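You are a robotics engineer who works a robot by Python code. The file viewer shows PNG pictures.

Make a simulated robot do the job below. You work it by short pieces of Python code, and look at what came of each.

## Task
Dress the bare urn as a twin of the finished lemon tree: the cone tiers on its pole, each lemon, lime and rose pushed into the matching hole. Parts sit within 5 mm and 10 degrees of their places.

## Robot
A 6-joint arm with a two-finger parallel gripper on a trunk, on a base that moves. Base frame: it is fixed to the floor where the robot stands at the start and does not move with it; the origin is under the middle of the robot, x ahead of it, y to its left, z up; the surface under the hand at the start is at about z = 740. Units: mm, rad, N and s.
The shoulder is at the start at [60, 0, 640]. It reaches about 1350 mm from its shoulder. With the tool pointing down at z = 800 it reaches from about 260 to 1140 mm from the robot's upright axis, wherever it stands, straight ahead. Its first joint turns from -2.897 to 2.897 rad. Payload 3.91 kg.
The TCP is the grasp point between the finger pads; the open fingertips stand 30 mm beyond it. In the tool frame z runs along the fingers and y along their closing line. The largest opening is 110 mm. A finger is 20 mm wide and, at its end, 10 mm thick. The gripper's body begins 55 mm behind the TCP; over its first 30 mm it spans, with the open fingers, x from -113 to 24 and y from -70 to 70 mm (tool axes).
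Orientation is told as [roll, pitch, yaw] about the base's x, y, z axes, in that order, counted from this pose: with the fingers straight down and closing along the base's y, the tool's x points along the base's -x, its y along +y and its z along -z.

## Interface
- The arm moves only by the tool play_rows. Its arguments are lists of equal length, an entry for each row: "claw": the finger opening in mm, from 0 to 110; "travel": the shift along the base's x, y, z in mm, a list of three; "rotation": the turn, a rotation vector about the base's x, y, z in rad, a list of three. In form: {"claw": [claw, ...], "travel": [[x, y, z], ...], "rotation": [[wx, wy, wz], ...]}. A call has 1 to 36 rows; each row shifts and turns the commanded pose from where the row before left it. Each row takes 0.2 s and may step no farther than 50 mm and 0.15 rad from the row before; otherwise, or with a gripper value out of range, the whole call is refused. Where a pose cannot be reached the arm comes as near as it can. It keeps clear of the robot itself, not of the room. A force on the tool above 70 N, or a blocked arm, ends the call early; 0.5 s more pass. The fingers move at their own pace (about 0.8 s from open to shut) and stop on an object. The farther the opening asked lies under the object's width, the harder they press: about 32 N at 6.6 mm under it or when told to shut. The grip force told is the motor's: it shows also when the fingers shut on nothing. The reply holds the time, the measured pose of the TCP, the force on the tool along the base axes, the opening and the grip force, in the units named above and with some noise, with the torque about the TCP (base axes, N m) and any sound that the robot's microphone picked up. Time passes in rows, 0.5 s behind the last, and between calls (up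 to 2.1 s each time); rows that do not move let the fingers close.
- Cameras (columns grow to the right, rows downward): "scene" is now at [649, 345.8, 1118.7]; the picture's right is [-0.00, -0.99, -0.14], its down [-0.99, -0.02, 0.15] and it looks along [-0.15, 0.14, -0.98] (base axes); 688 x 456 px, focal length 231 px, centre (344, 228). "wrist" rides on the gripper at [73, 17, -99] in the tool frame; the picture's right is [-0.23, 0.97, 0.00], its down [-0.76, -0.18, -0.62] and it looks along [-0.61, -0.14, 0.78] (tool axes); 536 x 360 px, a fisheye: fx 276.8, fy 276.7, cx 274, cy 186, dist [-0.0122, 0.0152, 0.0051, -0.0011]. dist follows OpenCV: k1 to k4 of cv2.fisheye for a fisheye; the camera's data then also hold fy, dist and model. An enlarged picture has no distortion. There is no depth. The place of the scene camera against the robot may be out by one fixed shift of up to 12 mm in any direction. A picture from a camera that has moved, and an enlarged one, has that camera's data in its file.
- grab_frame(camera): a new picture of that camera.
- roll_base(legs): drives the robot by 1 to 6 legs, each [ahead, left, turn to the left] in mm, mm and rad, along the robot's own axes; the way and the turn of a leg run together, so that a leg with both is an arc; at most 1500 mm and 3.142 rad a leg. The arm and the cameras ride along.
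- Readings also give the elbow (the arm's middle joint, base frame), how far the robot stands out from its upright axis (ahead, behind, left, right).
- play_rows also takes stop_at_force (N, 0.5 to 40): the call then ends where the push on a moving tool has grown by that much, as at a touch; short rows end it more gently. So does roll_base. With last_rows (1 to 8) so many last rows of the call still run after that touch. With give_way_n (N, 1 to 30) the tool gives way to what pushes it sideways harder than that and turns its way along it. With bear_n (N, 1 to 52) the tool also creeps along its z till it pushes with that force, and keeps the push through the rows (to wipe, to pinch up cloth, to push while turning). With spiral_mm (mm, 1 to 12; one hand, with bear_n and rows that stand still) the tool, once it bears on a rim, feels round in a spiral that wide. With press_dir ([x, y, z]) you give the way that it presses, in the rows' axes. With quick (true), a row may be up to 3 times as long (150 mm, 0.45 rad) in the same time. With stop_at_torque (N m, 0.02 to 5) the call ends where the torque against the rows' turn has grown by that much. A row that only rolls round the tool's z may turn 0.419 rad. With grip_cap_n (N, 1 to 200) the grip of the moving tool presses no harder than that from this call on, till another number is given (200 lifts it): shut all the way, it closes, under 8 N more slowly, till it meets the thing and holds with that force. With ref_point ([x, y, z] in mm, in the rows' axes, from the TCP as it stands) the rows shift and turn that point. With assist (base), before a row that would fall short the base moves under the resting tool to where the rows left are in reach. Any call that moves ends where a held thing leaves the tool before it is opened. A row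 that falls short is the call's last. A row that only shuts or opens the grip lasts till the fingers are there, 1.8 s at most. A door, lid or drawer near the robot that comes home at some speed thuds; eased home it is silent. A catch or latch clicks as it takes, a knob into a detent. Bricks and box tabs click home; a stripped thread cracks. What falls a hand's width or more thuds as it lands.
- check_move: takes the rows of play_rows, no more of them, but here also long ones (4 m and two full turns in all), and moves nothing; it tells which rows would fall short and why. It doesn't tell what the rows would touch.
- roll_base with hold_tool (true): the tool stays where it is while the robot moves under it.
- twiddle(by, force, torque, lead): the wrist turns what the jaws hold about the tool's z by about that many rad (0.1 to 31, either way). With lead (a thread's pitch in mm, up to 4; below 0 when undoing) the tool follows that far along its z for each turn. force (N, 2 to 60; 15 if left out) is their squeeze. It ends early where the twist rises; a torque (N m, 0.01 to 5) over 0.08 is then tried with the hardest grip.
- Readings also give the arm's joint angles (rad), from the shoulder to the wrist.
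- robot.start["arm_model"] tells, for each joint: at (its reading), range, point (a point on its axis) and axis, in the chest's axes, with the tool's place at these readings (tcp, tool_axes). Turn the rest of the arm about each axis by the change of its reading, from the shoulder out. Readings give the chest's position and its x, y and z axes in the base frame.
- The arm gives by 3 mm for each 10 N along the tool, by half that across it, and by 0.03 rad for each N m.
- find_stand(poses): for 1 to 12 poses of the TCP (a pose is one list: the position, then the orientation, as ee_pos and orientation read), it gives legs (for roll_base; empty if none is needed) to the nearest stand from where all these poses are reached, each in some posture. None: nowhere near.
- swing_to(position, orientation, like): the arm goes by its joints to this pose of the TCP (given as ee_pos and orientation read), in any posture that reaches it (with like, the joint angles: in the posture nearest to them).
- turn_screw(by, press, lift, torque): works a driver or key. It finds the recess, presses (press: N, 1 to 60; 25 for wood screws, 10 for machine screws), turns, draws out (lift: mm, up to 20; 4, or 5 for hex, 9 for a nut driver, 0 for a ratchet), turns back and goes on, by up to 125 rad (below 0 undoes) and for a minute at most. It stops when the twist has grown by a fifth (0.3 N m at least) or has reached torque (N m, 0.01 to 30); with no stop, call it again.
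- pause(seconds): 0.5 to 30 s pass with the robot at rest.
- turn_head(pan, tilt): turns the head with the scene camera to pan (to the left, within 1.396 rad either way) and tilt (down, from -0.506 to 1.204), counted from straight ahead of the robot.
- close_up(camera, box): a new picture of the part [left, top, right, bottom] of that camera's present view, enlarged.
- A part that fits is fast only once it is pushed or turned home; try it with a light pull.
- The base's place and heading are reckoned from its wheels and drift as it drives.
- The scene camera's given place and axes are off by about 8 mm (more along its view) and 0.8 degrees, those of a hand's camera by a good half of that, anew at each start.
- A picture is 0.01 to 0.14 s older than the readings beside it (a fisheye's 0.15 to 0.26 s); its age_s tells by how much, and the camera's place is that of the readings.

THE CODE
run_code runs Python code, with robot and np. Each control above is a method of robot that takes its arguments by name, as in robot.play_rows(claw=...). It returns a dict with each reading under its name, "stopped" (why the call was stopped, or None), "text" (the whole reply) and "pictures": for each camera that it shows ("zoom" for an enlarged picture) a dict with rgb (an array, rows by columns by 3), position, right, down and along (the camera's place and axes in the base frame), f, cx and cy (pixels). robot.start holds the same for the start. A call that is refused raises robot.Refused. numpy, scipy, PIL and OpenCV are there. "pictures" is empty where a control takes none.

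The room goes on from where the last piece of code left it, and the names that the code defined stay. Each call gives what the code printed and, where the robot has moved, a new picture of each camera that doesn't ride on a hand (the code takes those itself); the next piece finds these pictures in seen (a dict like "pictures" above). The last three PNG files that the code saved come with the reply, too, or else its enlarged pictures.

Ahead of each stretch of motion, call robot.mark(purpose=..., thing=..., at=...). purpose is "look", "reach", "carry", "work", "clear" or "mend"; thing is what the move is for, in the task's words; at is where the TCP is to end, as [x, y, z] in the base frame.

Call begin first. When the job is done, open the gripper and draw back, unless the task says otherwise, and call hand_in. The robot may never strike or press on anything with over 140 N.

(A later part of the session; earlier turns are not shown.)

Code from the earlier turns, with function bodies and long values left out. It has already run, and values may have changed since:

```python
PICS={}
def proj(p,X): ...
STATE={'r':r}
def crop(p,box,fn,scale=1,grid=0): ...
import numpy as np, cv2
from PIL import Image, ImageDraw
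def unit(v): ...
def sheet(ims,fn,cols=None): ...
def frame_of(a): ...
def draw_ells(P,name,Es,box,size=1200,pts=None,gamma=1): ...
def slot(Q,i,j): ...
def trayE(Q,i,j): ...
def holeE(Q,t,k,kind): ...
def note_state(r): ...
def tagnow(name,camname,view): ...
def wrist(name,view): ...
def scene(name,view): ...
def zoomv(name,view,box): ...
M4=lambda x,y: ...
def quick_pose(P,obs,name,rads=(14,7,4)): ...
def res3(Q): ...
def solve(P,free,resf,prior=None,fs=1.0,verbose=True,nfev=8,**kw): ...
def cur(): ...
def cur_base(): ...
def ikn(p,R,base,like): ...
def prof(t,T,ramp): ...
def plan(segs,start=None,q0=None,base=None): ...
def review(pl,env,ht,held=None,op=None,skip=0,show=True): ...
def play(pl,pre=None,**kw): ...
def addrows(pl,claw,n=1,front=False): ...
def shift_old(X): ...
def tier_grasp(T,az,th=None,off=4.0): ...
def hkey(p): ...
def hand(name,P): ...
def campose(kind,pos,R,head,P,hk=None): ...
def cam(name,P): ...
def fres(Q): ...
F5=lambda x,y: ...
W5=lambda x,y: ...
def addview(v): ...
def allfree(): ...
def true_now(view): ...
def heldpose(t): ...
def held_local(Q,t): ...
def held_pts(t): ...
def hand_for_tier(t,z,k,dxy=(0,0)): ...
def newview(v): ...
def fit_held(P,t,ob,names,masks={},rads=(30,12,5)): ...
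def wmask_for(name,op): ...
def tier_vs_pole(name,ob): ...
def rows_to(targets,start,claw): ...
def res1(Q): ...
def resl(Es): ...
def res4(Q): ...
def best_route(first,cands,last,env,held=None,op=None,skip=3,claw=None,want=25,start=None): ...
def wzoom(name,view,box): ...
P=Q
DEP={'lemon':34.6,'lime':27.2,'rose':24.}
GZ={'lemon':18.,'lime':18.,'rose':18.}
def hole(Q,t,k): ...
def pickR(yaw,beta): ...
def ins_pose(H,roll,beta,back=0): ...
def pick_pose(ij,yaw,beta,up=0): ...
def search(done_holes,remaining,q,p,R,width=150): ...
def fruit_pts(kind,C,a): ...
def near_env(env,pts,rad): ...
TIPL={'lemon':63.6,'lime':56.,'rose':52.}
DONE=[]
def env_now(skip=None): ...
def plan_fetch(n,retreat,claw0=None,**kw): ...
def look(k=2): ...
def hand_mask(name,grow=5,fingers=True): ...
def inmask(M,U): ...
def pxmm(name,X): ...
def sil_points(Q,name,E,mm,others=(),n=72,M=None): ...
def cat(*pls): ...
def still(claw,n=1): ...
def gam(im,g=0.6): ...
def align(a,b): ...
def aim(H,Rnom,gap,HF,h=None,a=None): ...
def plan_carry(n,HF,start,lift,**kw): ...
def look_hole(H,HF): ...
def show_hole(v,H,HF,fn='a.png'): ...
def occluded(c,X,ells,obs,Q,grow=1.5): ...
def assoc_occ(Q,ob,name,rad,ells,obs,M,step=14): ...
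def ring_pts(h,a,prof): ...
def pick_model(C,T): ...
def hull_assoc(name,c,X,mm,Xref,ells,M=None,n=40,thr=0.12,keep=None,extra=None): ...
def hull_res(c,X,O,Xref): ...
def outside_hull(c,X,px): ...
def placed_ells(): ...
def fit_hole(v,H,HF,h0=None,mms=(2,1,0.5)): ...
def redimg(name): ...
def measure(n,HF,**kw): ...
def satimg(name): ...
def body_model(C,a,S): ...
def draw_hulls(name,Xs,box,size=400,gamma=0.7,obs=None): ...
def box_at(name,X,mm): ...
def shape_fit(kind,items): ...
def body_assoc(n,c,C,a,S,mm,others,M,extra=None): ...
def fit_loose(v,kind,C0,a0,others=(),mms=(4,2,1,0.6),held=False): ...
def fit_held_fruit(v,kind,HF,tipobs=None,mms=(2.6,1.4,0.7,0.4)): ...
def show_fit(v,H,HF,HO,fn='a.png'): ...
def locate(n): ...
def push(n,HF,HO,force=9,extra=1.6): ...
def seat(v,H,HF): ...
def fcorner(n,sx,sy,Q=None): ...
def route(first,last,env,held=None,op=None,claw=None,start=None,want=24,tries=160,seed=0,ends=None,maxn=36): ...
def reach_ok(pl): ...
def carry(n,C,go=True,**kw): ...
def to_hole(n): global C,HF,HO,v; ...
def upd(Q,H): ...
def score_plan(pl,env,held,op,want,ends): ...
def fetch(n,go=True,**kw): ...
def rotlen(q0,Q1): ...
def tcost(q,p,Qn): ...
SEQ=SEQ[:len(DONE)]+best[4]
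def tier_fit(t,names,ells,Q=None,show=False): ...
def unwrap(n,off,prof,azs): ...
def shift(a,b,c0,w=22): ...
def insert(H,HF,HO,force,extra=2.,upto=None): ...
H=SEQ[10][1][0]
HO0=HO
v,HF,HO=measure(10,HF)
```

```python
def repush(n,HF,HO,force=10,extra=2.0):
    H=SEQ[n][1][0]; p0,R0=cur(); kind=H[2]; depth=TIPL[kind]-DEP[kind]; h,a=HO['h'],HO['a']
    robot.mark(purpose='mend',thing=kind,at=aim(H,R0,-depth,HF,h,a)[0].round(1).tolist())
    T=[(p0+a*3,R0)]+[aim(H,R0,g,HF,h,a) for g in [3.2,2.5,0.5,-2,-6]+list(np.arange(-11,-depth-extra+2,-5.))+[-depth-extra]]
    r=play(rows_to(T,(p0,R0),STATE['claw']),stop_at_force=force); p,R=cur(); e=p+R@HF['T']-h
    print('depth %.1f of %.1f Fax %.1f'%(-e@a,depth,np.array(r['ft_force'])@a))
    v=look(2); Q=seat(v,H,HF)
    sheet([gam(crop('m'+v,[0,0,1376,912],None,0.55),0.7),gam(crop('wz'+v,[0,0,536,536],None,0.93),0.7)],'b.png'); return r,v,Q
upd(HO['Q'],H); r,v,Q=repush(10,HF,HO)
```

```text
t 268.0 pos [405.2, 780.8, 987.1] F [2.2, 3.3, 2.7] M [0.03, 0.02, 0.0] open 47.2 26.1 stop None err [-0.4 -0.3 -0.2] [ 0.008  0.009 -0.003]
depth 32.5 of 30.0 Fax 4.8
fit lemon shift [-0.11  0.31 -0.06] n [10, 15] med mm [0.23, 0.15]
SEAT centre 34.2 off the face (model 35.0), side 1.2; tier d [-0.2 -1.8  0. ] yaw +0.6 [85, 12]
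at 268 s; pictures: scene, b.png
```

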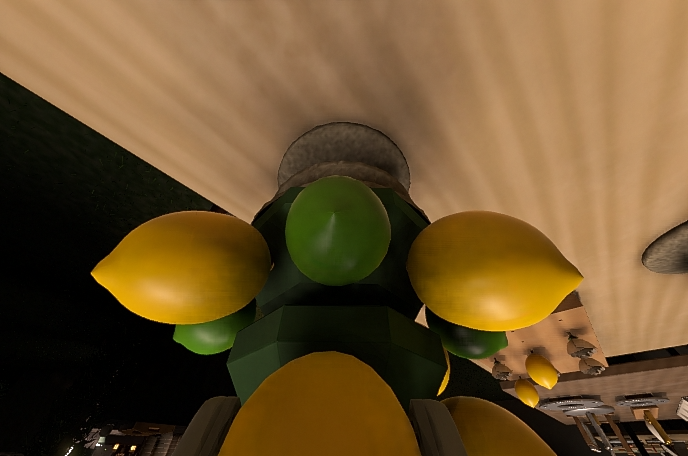

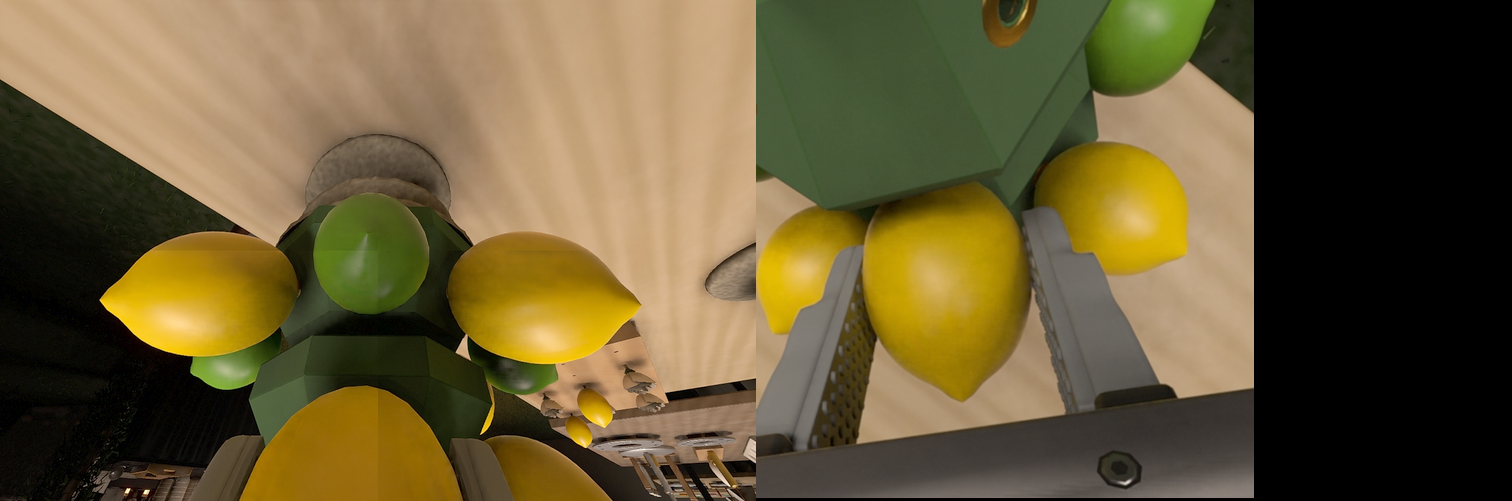

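```python
DONE.append(H); upd(Q,H)
print(to_hole(11))
```

```text
route rows 24 worst [0.5, 'finger', 'tier2', 7, 24.5] margin,q6,dq,len (0.07, 1.2, 0.1, 862) vias [[558.0, 506.0, 1057.0]] C
t 274.9 pos [513.8, 94.4, 866.1] F [-0.1, 0.5, -0.1] M [0.0, 0.03, 0.03] open 64.7 0.0 stop None err [-1.5  0.1 -1.2] [ 0.002 -0.005 -0.   ]
   > mean force: [0.03, -0.03, -0.13]
fit lemon shift [-0.11  1.41 -0.54] n [57, 67] med mm [0.12, 0.17]
at grasp {'finger': 19.3, 'body': 67.0, 'wcam': 99.3, 'head': 27.1}
route rows 23 worst [0.2, 'finger', "(1, 5, 'lemon')", 18, 24.2] margin,q6,dq,len (0.22, 1.12, 0.17, 840) vias [[229.0, 559.0, 1011.0]] C
t 277.2 pos [516.0, 95.6, 828.3] F [-0.2, -0.3, -0.4] M [-0.03, -0.02, 0.01] open 47.1 27.2 stop None err [ 0.8 -0.1 -0.5] [ 0.003 -0.004 -0.   ]
   > mean force: [0.22, 0.16, 0.4]
t 283.3 pos [263.5, 774.2, 1004.1] F [0.1, 0.2, -1.5] M [0.02, 0.05, -0.01] open 47.2 20.6 stop None err [0.3 0.1 0. ] [ 0.002 -0.003  0.001]
   > mean force: [-0.04, 0.21, -0.98]
held C [ 1.74  0.15 18.78] T [ 1.48 -0.88 83.78] moved [ 1.48 -0.88  0.78] n [9, 42, 69, 0] med [1.3, 1.1, 0.6]
tier d [ 1.  -1.7  0.7] yaw +0.3 n [120, 20] ring d [-0.85  0.33 -0.37] n [43, 5] med [0.7, 3.2]
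gap 6.5 side [1.57 1.54 0.76] = 2.33 mm, angle 1.4 deg
True
at 283 s; pictures: scene, loc.png, a.png
```

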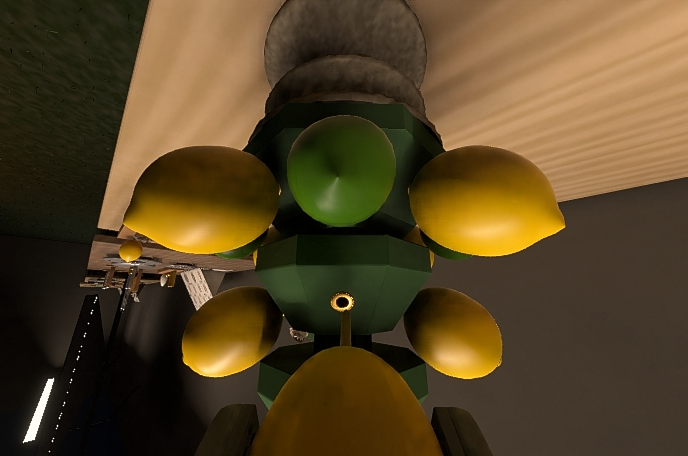

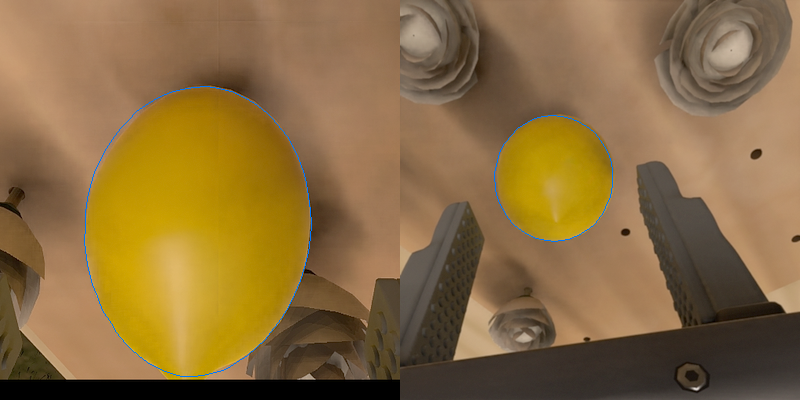

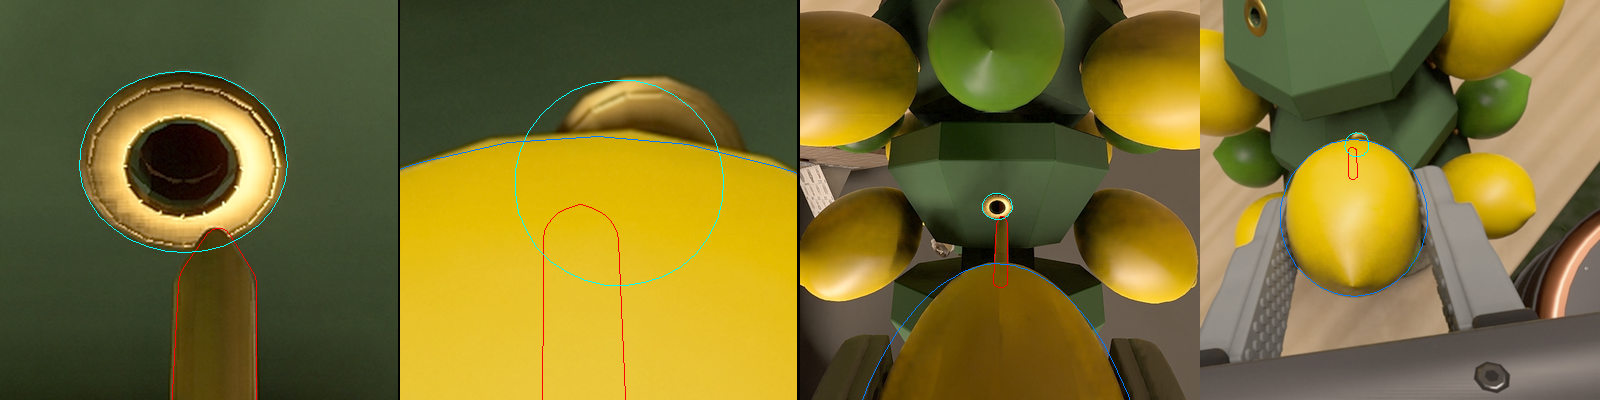

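```python
H=SEQ[11][1][0]; HF1,HO1=HF,HO
v,HF,HO=measure(11,HF)
```

```text
held C [ 1.66  0.1  18.93] T [ 1.59 -0.9  83.93] moved [ 0.11 -0.02  0.15] n [9, 42, 70, 0] med [1.0, 1.2, 0.8]
tier d [ 0.9 -1.7  0.7] yaw +0.3 n [119, 21] ring d [-0.86  0.34 -0.37] n [43, 5] med [0.5, 2.2]
gap 6.4 side [1.65 1.51 0.88] = 2.40 mm, angle 1.3 deg
at 283 s; pictures: a.png
```

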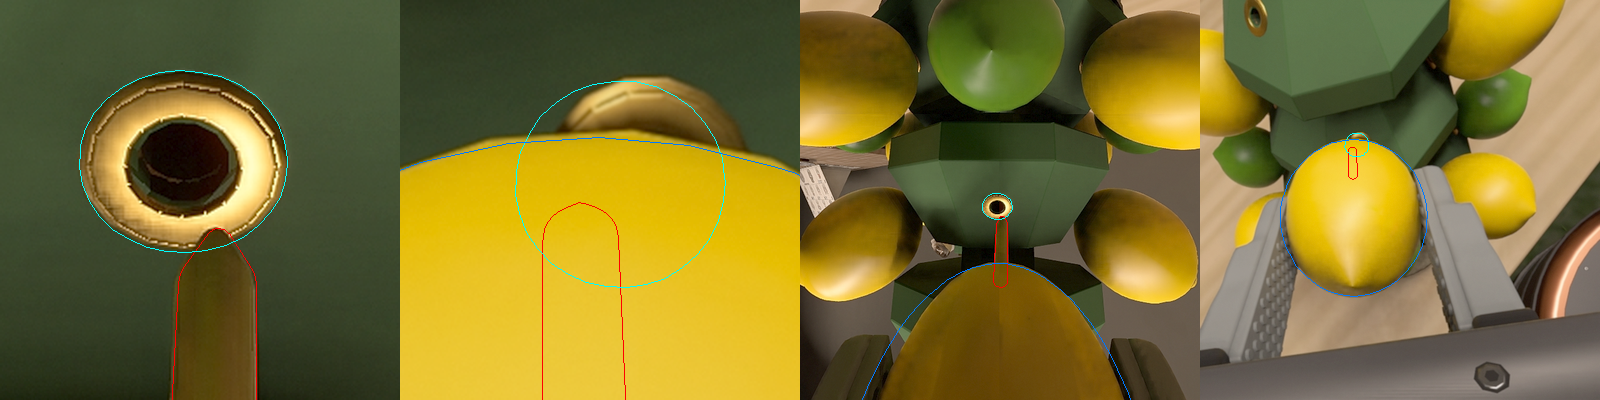

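```python
def rel(HO,v):
    pos,R=hand('m'+v,P); return (HO['h']-pos)@R
print('before',rel(HO,v))
r=note_state(robot.pause(seconds=0.6)); print(r['t'],r['ee_pos'])
v,HF,HO=measure(11,HF); print('after',rel(HO,v))
```

```text
before [ 0.506  1.295 90.262]
283.9 [263.5, 774.3, 1004.1]
held C [ 1.65  0.11 18.95] T [ 1.59 -0.89 83.95] moved [-0.    0.01  0.02] n [9, 41, 70, 0] med [1.1, 1.3, 0.7]
tier d [-0.  -1.3  0.8] yaw +0.2 n [120, 33] ring d [ 0.01 -0.16 -0.4 ] n [43, 14] med [0.5, 1.7]
gap 6.3 side [1.7  1.65 0.84] = 2.52 mm, angle 1.4 deg
after [ 0.552  1.463 90.228]
at 284 s; pictures: scene, a.png
```

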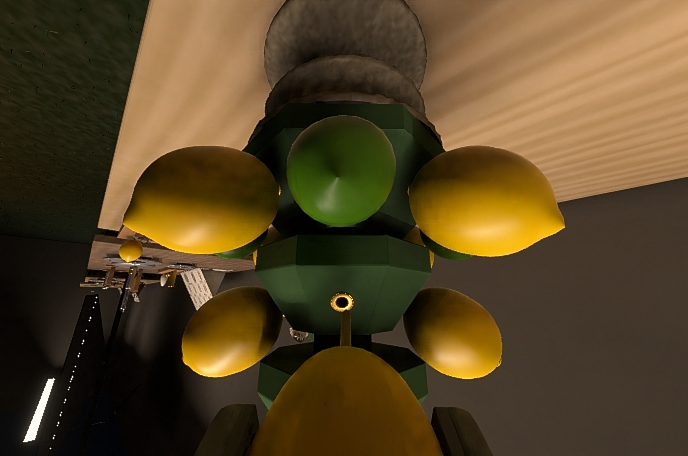

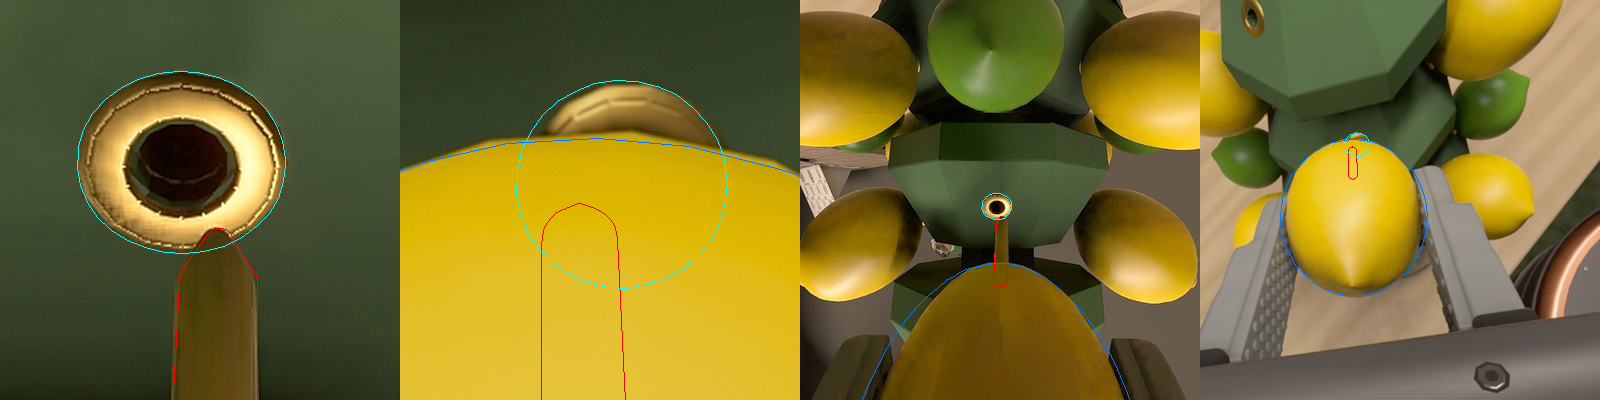

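```python
upd(HO['Q'],H); r,v,Q=push(11,HF,HO,force=10,extra=1.8)
```

```text
t 286.5 pos [289.4, 760.1, 981.9] F [-1.7, 2.0, 0.7] M [-0.02, -0.03, -0.02] open 47.2 20.8 stop None err [-0.   2.1  0.5] [ 0.002 -0.     0.002]
depth 30.6 of 30.0 Fax 2.4 unturn 0.0
fit lemon shift [ 0.13 -0.01 -0.06] n [12, 41] med mm [0.2, 0.21]
SEAT centre 34.9 off the face (model 35.0), side 0.2; tier d [ 1.2 -0.1 -0.2] yaw +0.3 [97, 20]
at 286 s; pictures: scene, b.png
```

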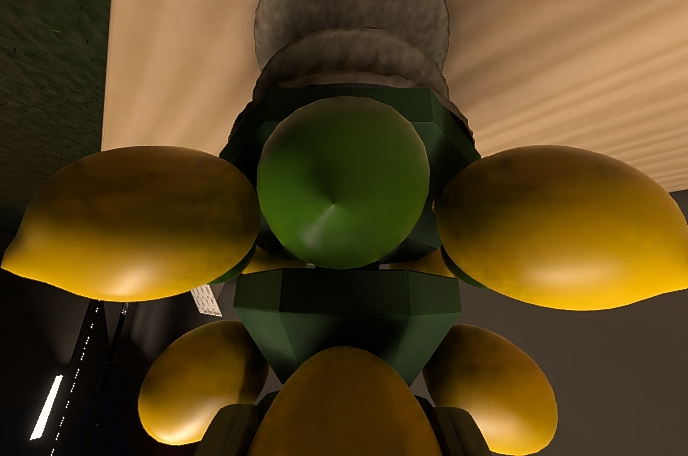

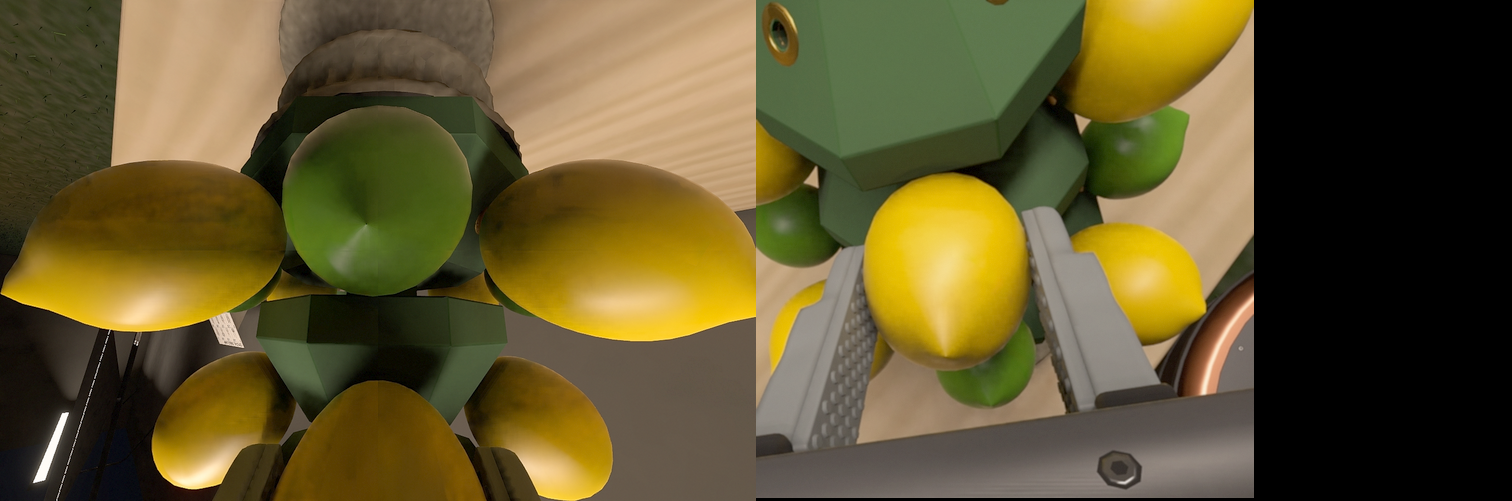

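```python
print(P['rose'],P['lemon'],P['lime'],GZ,TIPL,DEP)
rows=[]
for n,p in PICS.items():
    if 'tcp' not in p or p.get('old'): continue
    try: c=cam(n,P)
    except Exception as e: continue
    for ij in [(0,1),(0,3),(1,3),(2,2)]:
        X=trayE(P,*ij)[0]; u=proj(c,X)[0]; hh,ww=p['rgb'].shape[:2]; d=X-c['position'] if 'position' in c else None
        s=pxmm(n,X)
        if 35*s<u[0]<ww-35*s and 35*s<u[1]<hh-35*s and s>1.2: rows.append((round(s,1),n,ij))
print(sorted(rows,reverse=True)[:60]); print(cam('m'+v,P).keys())
```

```text
[ 25.  21. 797.] [ 26.6  34.  811.3] [ 22.483  25.728 803.   ] {'lemon': 18.0, 'lime': 18.0, 'rose': 18.0} {'lemon': 65.0, 'lime': 56.819503277795945, 'rose': 52.0} {'lemon': 35.0, 'lime': 26.8, 'rose': 24.0}
[(np.float64(6.1), 'm29', (0, 1)), (np.float64(4.7), 'm43', (1, 3)), (np.float64(4.6), 'm34', (1, 3)), (np.float64(4.2), 'm58', (0, 3)), (np.float64(4.2), 'm46', (0, 1)), (np.float64(4.2), 'm34', (0, 3)), (np.float64(4.1), 'm63', (0, 3)), (np.float64(4.1), 'm52', (1, 3)), (np.float64(4.0), 'm63', (2, 2)), (np.float64(3.9), 'm49', (0, 3)), (np.float64(2.2), 'wz29', (0, 1)), (np.float64(2.1), 'wz46', (0, 1)), (np.float64(2.1), 'wz34', (0, 3)), (np.float64(2.1), 'm4', (0, 1)), (np.float64(2.0), 'wz63', (0, 1)), (np.float64(1.9), 'w37', (0, 1)), (np.float64(1.9), 'w34', (1, 3)), (np.float64(1.8), 'w52', (1, 3)), (np.float64(1.8), 'm4', (2, 2)), (np.float64(1.7), 'wz43', (2, 2)), (np.float64(1.6), 'z44', (0, 1)), (np.float64(1.6), 'w63', (0, 3)), (np.float64(1.6), 'w46', (0, 3)), (np.float64(1.6), 'w22', (2, 2)), (np.float64(1.5), 'z44', (2, 2)), (np.float64(1.5), 'w58', (0, 3)), (np.float64(1.5), 'w23', (2, 2)), (np.float64(1.4), 'z44', (1, 3)), (np.float64(1.4), 'w43', (0, 3)), (np.float64(1.3), 'z44', (0, 3)), (np.float64(1.3), 'w43',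 (1, 3)), (np.float64(1.3), 'w34', (0, 3)), (np.float64(1.3), 'w29', (0, 1)), (np.float64(1.2), 'w46', (0, 1))]
dict_keys(['f', 'cx', 'cy', 'position', 'right', 'down', 'along'])
at 286 s; pictures: none, as the robot has not moved
```

```python
def rings_on(name,base,axis,prof,mm=42,size=520,gamma=0.6,cen=None):
    c=cam(name,P); cen=base+axis*np.mean([z for r,z in prof]) if cen is None else cen
    box=[int(b) for b in box_at(name,cen,mm)]; im=draw_ells(P,name,[],box,size,gamma=gamma); sc=size/max(box[2]-box[0],box[3]-box[1]); d=ImageDraw.Draw(im); o=np.array(box[:2]); F=frame_of(axis)
    cols=[(255,0,0),(0,255,0),(0,120,255),(255,0,255),(0,255,255),(255,255,0)]
    t=np.linspace(0,2*np.pi,49)
    for i,(r,z) in enumerate(prof):
        X=base+axis*z+r*(np.outer(np.cos(t),F[:,0])+np.outer(np.sin(t),F[:,1])); U=(proj(c,X)-o)*sc
        d.line([tuple(x) for x in U],fill=cols[i%6])
    dv=unit(cen-c['position']); d.text((4,4),'%s el %.0f'%(name,np.degrees(np.arcsin(-dv@axis))),fill='white')
    return im
up=np.array([0,0,1.])
L=[('m29',(0,1)),('m43',(1,3)),('m34',(1,3)),('m58',(0,3)),('m63',(0,3)),('z44',(0,1))]
sheet([rings_on(n,slot(P,*ij),up,[],cen=slot(P,*ij)+[0,0,792]) for n,ij in L],'a.png',3)
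L=[('w37',(0,1)),('w34',(1,3)),('w52',(1,3)),('w63',(0,3)),('w58',(0,3)),('z44',(2,2))]
sheet([rings_on(n,slot(P,*ij),up,[],cen=slot(P,*ij)+[0,0,792]) for n,ij in L],'b.png',3)
```

```text
at 286 s; pictures: a.png, b.png
```

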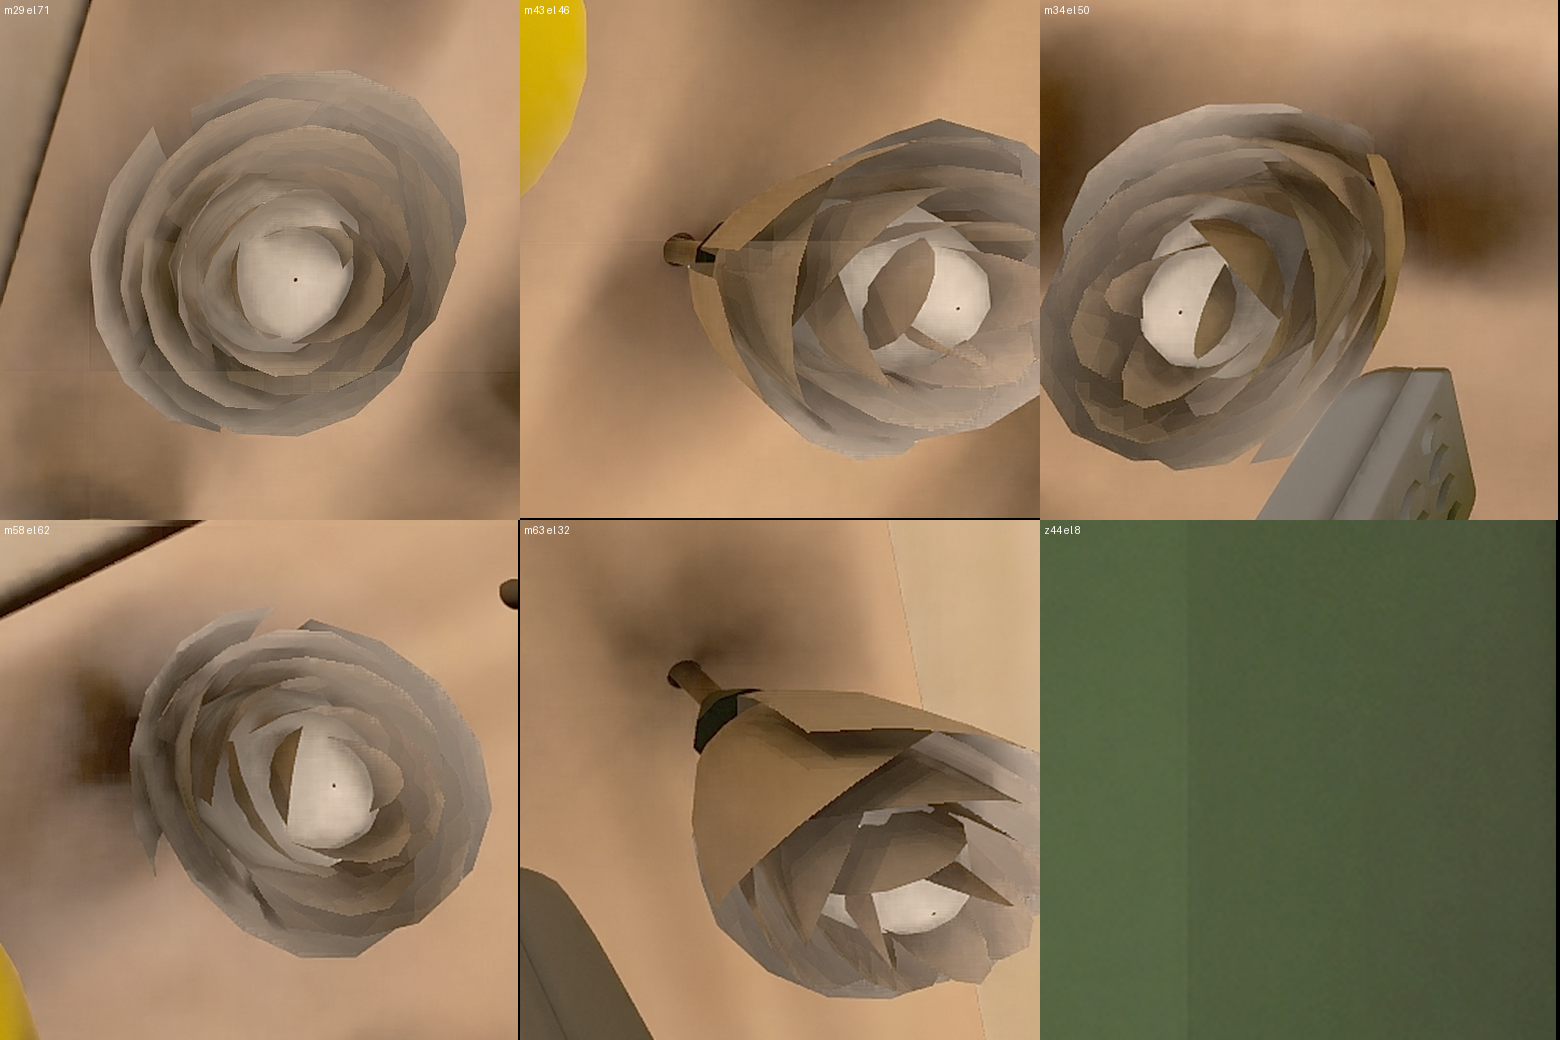

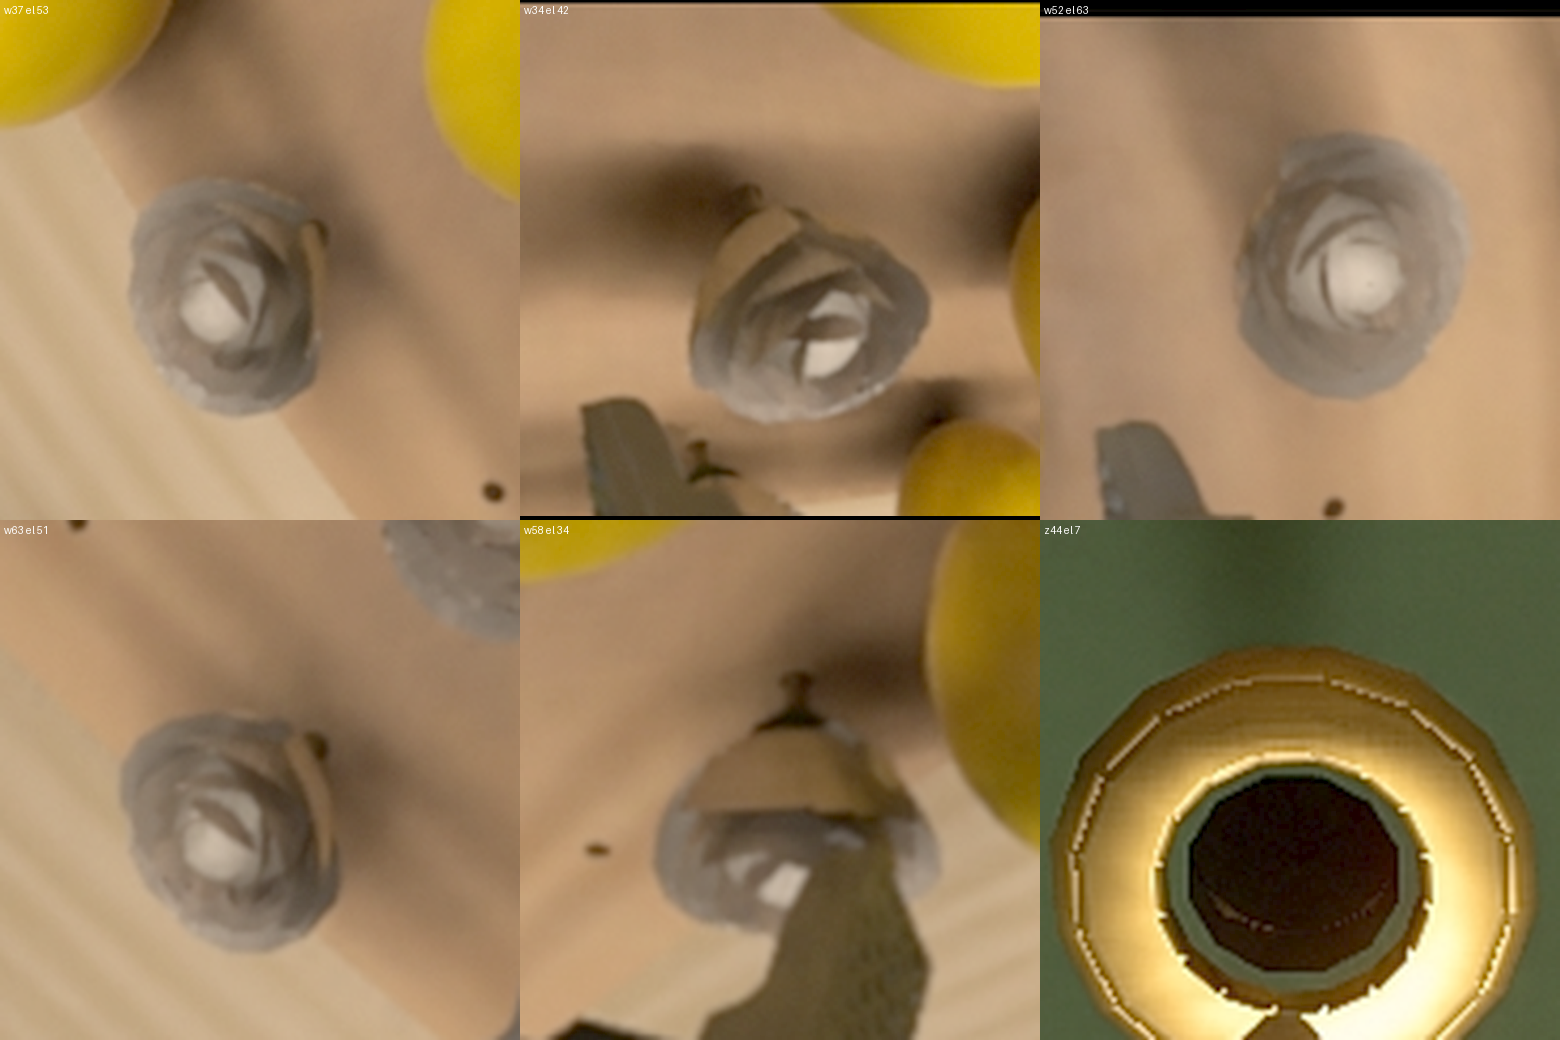

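```python
def px_from(name,cen,uv,mm=42,size=520):
    box=[int(b) for b in box_at(name,cen,mm)]; sc=size/max(box[2]-box[0],box[3]-box[1]); return np.array(uv)/sc+box[:2]
def tric(obs):
    A=np.zeros((3,3)); b=np.zeros(3); L=[]
    for n,u in obs:
        c=cam(n,P); d=unit(c['along']+c['right']*(u[0]-c['cx'])/c['f']+c['down']*(u[1]-c['cy'])/c['f']); o=c['position']; M=np.eye(3)-np.outer(d,d); A+=M; b+=M@o; L.append((o,M))
    X=np.linalg.solve(A,b); return X,[round(float(np.linalg.norm(M@(X-o))),2) for o,M in L]
c13=slot(P,1,3)+[0,0,792]; c03=slot(P,0,3)+[0,0,792]
X13,e=tric([('m43',px_from('m43',c13,(958-520,308))),('m34',px_from('m34',c13,(1180-1040,312)))]); print(X13,e,slot(P,1,3))
X03,e=tric([('m58',px_from('m58',c03,(334,786-520))),('m63',px_from('m63',c03,(934-520,913-520)))]); print(X03,e,slot(P,0,3))
print(P['TR'])
prof=[(2.75,764),(7,776),(17,785),(23,793),(25,800),(0.5,811.3)]
b13=np.array([*X13[:2],0]); b03=np.array([*X03[:2],0])
L=[('m43',b13),('m34',b13),('w34',b13),('m63',b03),('m58',b03),('w58',b03)]
sheet([rings_on(n,b,up,prof,cen=b+[0,0,796],mm=48) for n,b in L],'a.png',3)
```

```text
[532.543  20.211 814.015] [0.53, 0.53] [529.226  20.805   0.   ]
[615.162  37.43  813.3  ] [0.01, 0.01] [612.803  36.695   0.   ]
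[570.907 257.052   0.188  85.074  74.768]
at 286 s; pictures: a.png
```

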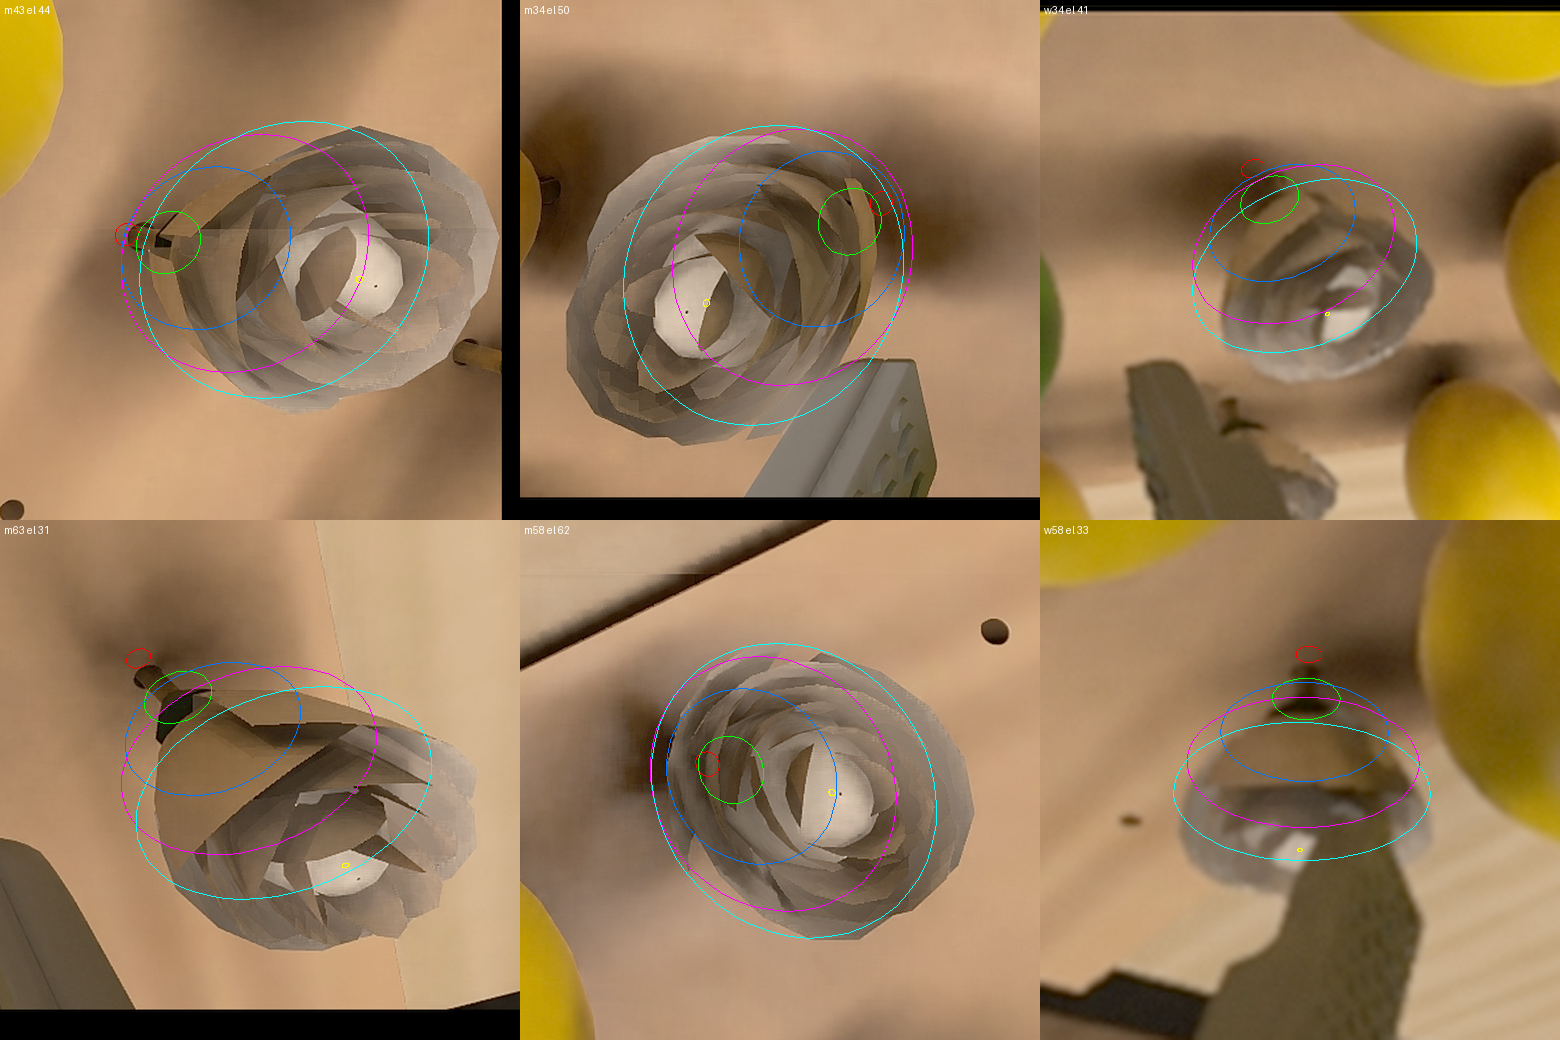

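```python
print([ (k,np.round(P[k],1)) for k in P if k.startswith('TR') or k.startswith('tray')])
def RP(dz): return [(r,z+dz) for r,z in [(2.75,-43),(6.5,-32),(13,-26),(19.5,-17),(23.5,-6),(0.5,0)]]
L=[('m43',X13),('m34',X13),('w34',X13),('m63',X03),('m58',X03),('w58',X03)]
sheet([rings_on(n,X,up,RP(0),cen=X-[0,0,14],mm=46) for n,X in L],'a.png',3)
```

```text
[('TR', array([570.9, 257.1,   0.2,  85.1,  74.8]))]
at 286 s; pictures: a.png
```

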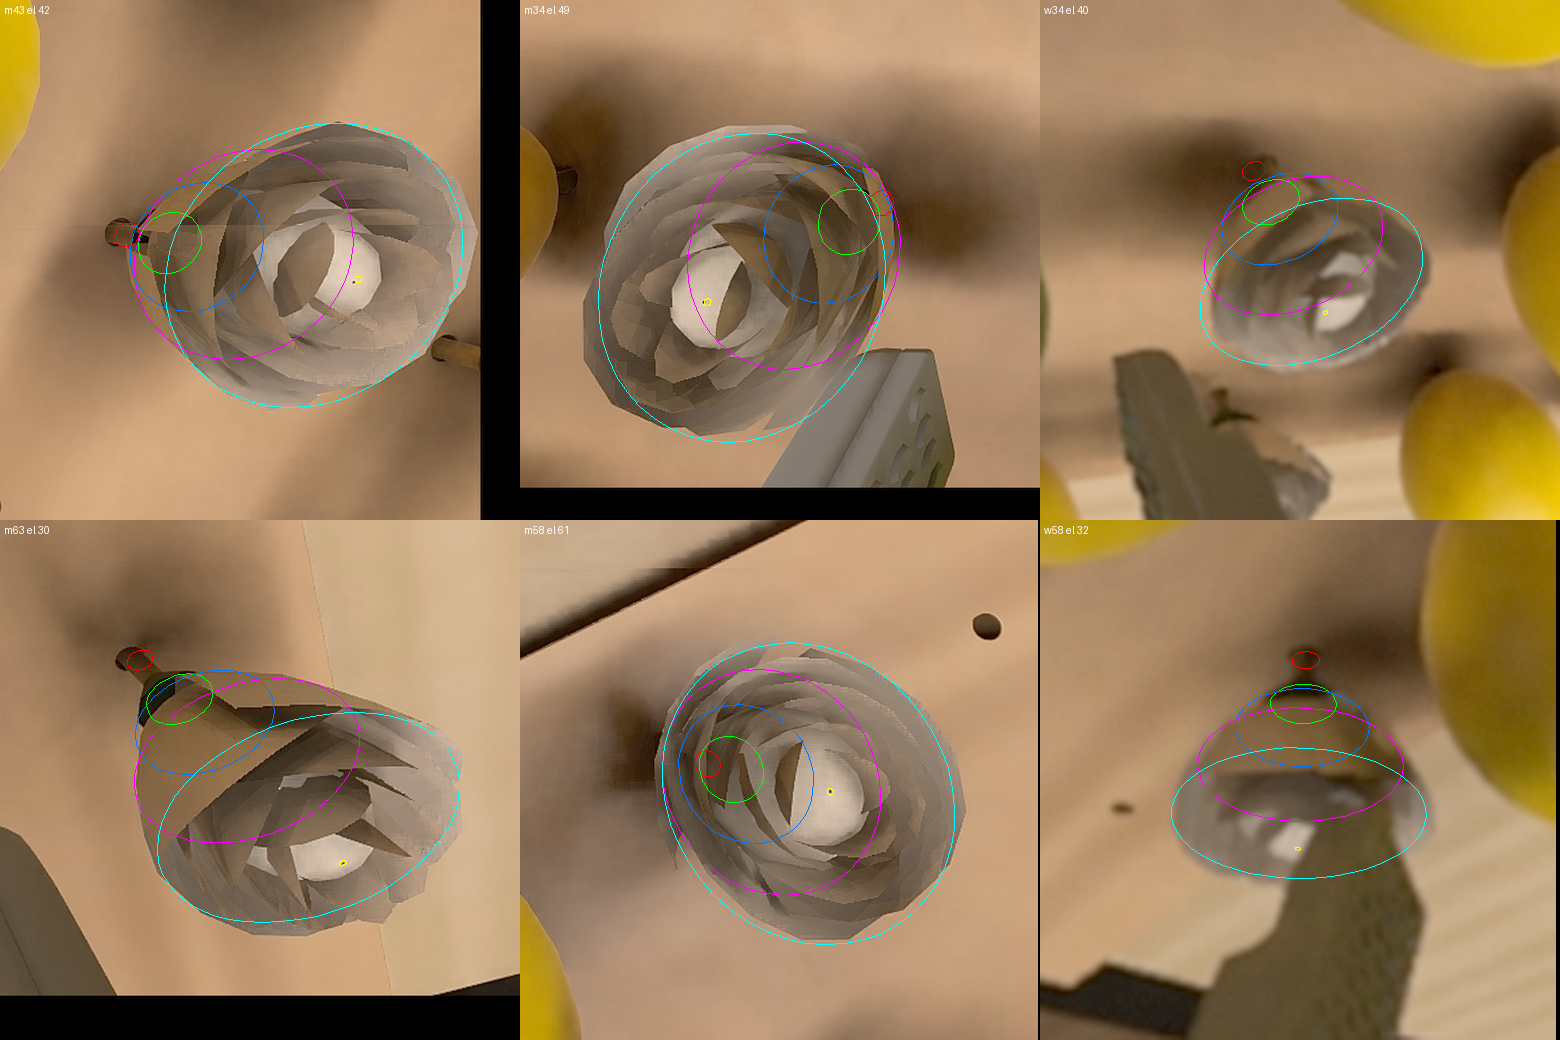

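```python
P['rose']=np.array([24.5,22.7,800.]); TIPL['rose']=53.6; DEP['rose']=23.5; HEART=12.8
RPROF=[(2.21,-30),(3.0,-22.7),(7,-19.5),(13,-13.2),(19.5,-4.2),(23.8,7),(0.5,HEART)]
print([(n,PICS[n]['rgb'].shape[:2],PICS[n].get('old')) for n in PICS if len(n)<=3 and n[0] in 'smz' and not n[1:].isdigit() or n in('m1','m2','m3','m4','m5','s1','s2','s0')])
print([k for k in P if not k.startswith('v_')])
```

```text
[('s0', (456, 688), True), ('s1', (456, 688), True), ('s2', (456, 688), True), ('m2', (1824, 2752), True), ('m3', (1824, 2752), True), ('m4', (1824, 2752), None), ('m5', (1368, 2064), None)]
['scene_dt', 'scene_dr', 'scene_dtool', 'wrist_dt', 'wrist_dr', 'S1', 'S2', 'S3', 'T1', 'T2', 'T3', 'zt', 'XtrayA', 'XtrayB', 'XtrayC', 'XtrayH', 'XtipB', 'XtipML', 'fing', 'SP', 'TP', 'TR', 'lemon', 'lime', 'TF', 'el', 'dep', 'tipl', 'rose', 'old', 'scene_dw', 'h_0.147_0.148', 'h_-0.351_-0.298', 'h_-0.002_0.422', 'H1', 'h_-0.002_0.002', 'h_-0.002_0.302', 'H2', 'B1', 'H3', 'B2', 'B3', 'sh_lime', 'sh_lemon']
at 286 s; pictures: none, as the robot has not moved
```

```python
print(P['TF'],P['S3'],P['B3'],P['TP'],P['SP'],P['dep'],P['el'])
for n in ['m2','m3','m4','m5','s0','s1','s2']:
    c=cam(n,P); X=np.array([760.6,377.4,1020]); print(n,c['position'].round(),proj(c,X)[0].round(),round(pxmm(n,X),2), ((X-c['position'])@c['along']).round())
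```

```text
[760.563 377.442 851.322   0.189] [49.  16.  23.8 51.9 19.  67.9  8.4 36.4 34. ] [364.217 713.076 986.565   0.23 ] [364.217 713.076 740.163   0.232] [  7.882 110.402 321.542] [ 33.187  28.     33.643 245.779] 0.6192345345136315
m2 [ 695.  292. 1320.] [747. 936.] 3.5 264.0
m3 [ 620.  324. 1303.] [1147. -244.] 4.66 198.0
m4 [ 544.  721. 1304.] [3345. -856.] 5.66 163.0
m5 [587. 615. 831.] [2201.   20.] 69.17 -160.0
s0 [ 650.  342. 1121.] [ 296. -112.] 2.69 86.0
s1 [ 696.  294. 1138.] [ 71. 135.] 2.33 99.0
s2 [ 695.  292. 1320.] [187. 234.] 0.87 264.0
at 286 s; pictures: none, as the robot has not moved
```

```python
def holeF(t,k):
    Q=dict(P); TF=P['TF']
    for i in range(3): Q['B%d'%(i+1)]=np.array([TF[0],TF[1],TF[2]+67.9*i,TF[3]])
    Q['TP']=np.array([TF[0],TF[1],TF[2]-110.4,TF[3]]); return hole(Q,t,k)
ims=[]
for k in (0,2,4,6):
    h,a,_=holeF(2,k); C=h+a*DEP['rose']; ims.append(rings_on('m2',C,a,RPROF[1:]+[(6,-DEP['rose'])],cen=C,mm=40,size=500))
for k in (4,6):
    h,a,_=holeF(2,k); C=h+a*DEP['rose']; ims.append(rings_on('s1',C,a,RPROF[1:]+[(6,-DEP['rose'])],cen=C,mm=40,size=500))
sheet(ims,'a.png',3)
```

```text
at 286 s; pictures: a.png
```

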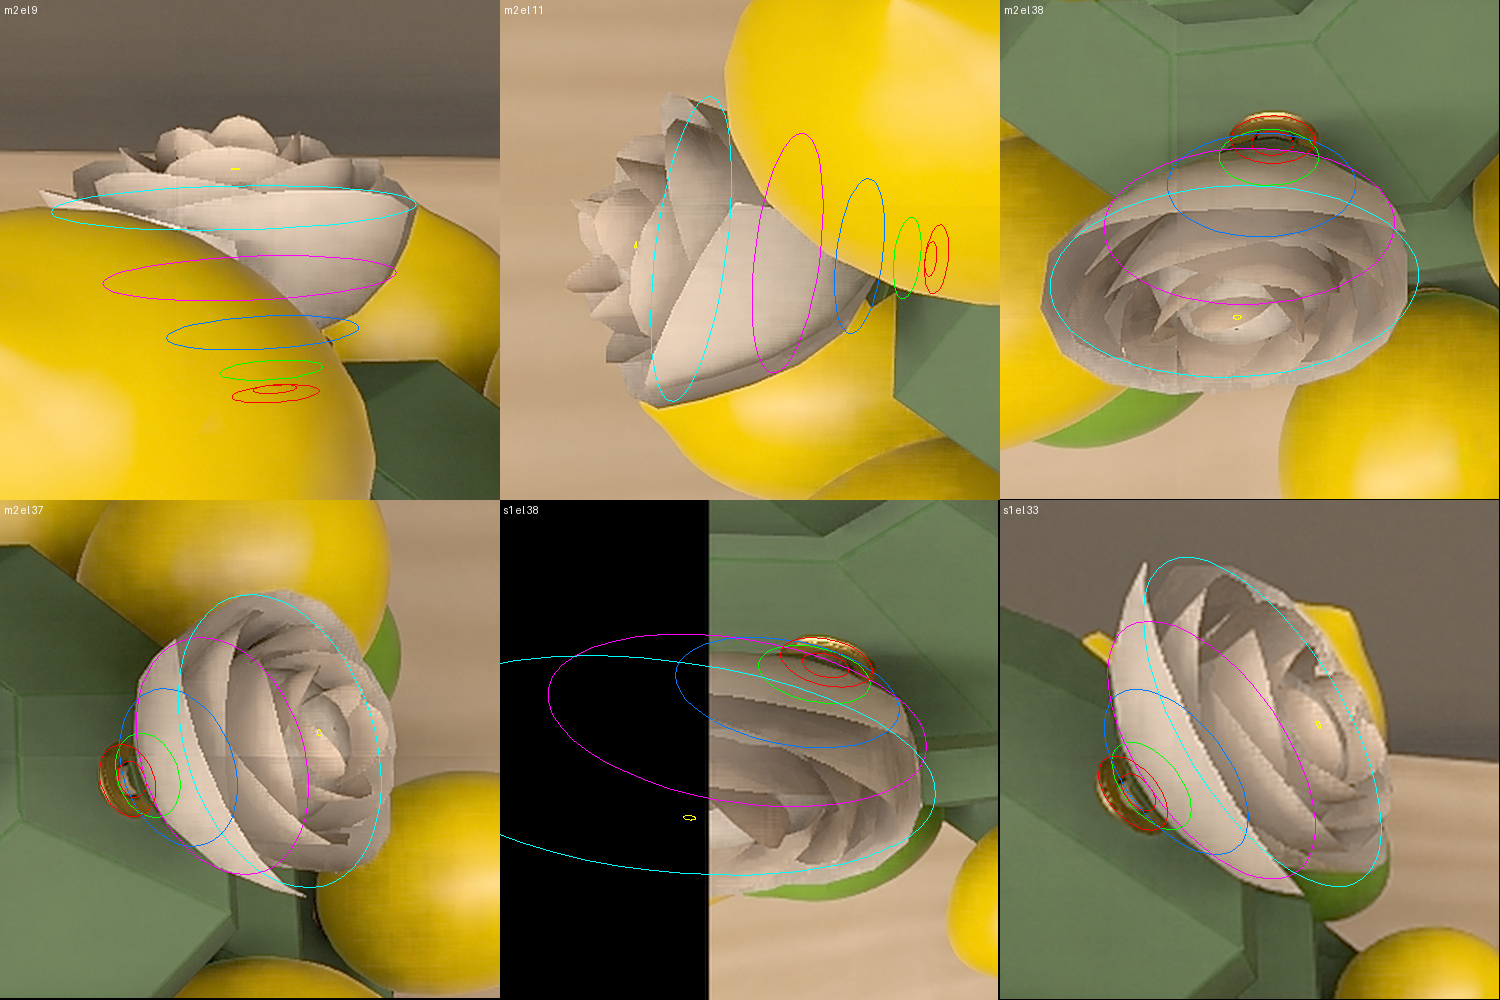

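```python
def rectify(name,C,a,ref,mm=34,size=380,gamma=0.6):
    c=cam(name,P); ey=unit(ref-a*(ref@a)); ex=np.cross(ey,a); g=np.linspace(-mm,mm,size); U,V=np.meshgrid(g,-g)
    X=C+U.reshape(-1,1)*ex+V.reshape(-1,1)*ey; uv=proj(c,X).reshape(size,size,2).astype(np.float32)
    im=cv2.remap(PICS[name]['rgb'],uv[...,0]-0.5,uv[...,1]-0.5,cv2.INTER_CUBIC); im=Image.fromarray((255*(im/255.)**gamma).astype(np.uint8))
    ImageDraw.Draw(im).text((4,4),'%s el %.0f'%(name,np.degrees(np.arcsin(unit(c['position']-C)@a))),fill='white'); return im
ims=[]
for ij in [(0,1),(0,3),(1,3),(2,2)]:
    C=slot(P,*ij)+[1.5,0.5,807]; cand=[]
    for n,p in PICS.items():
        if 'tcp' not in p or p.get('old') or n[0] not in 'mw' or n.startswith('wt'): continue
        c=cam(n,P); u=proj(c,C)[0]; hh,ww=p['rgb'].shape[:2]; s=pxmm(n,C); dv=unit(c['position']-C)
        if (C-c['position'])@c['along']>20 and 15*s<u[0]<ww-15*s and 15*s<u[1]<hh-15*s and s>1.2: cand.append((dv[2]*min(s,3)**0.3,n))
    for _,n in sorted(cand,reverse=True)[:4]: ims.append(rectify(n,C,up,np.array([1.,0,0])))
    print(ij,[n for _,n in sorted(cand,reverse=True)[:4]])
sheet(ims,'a.png',4)
ims=[]
for n,k in [('m2',4),('m2',6),('s1',6)]:
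    h,a,_=holeF(2,k); ims.append(rectify(n,h+a*(25+7),a,up))
sheet(ims,'b.png',4)
```

```text
(0, 1) ['m29', 'm46', 'w37', 'wz29']
(0, 3) ['wz49', 'm58', 'w49', 'm34']
(1, 3) ['wz52', 'w63', 'w52', 'm34']
(2, 2) ['wz63', 'w63', 'w23', 'w22']
at 286 s; pictures: a.png, b.png
```

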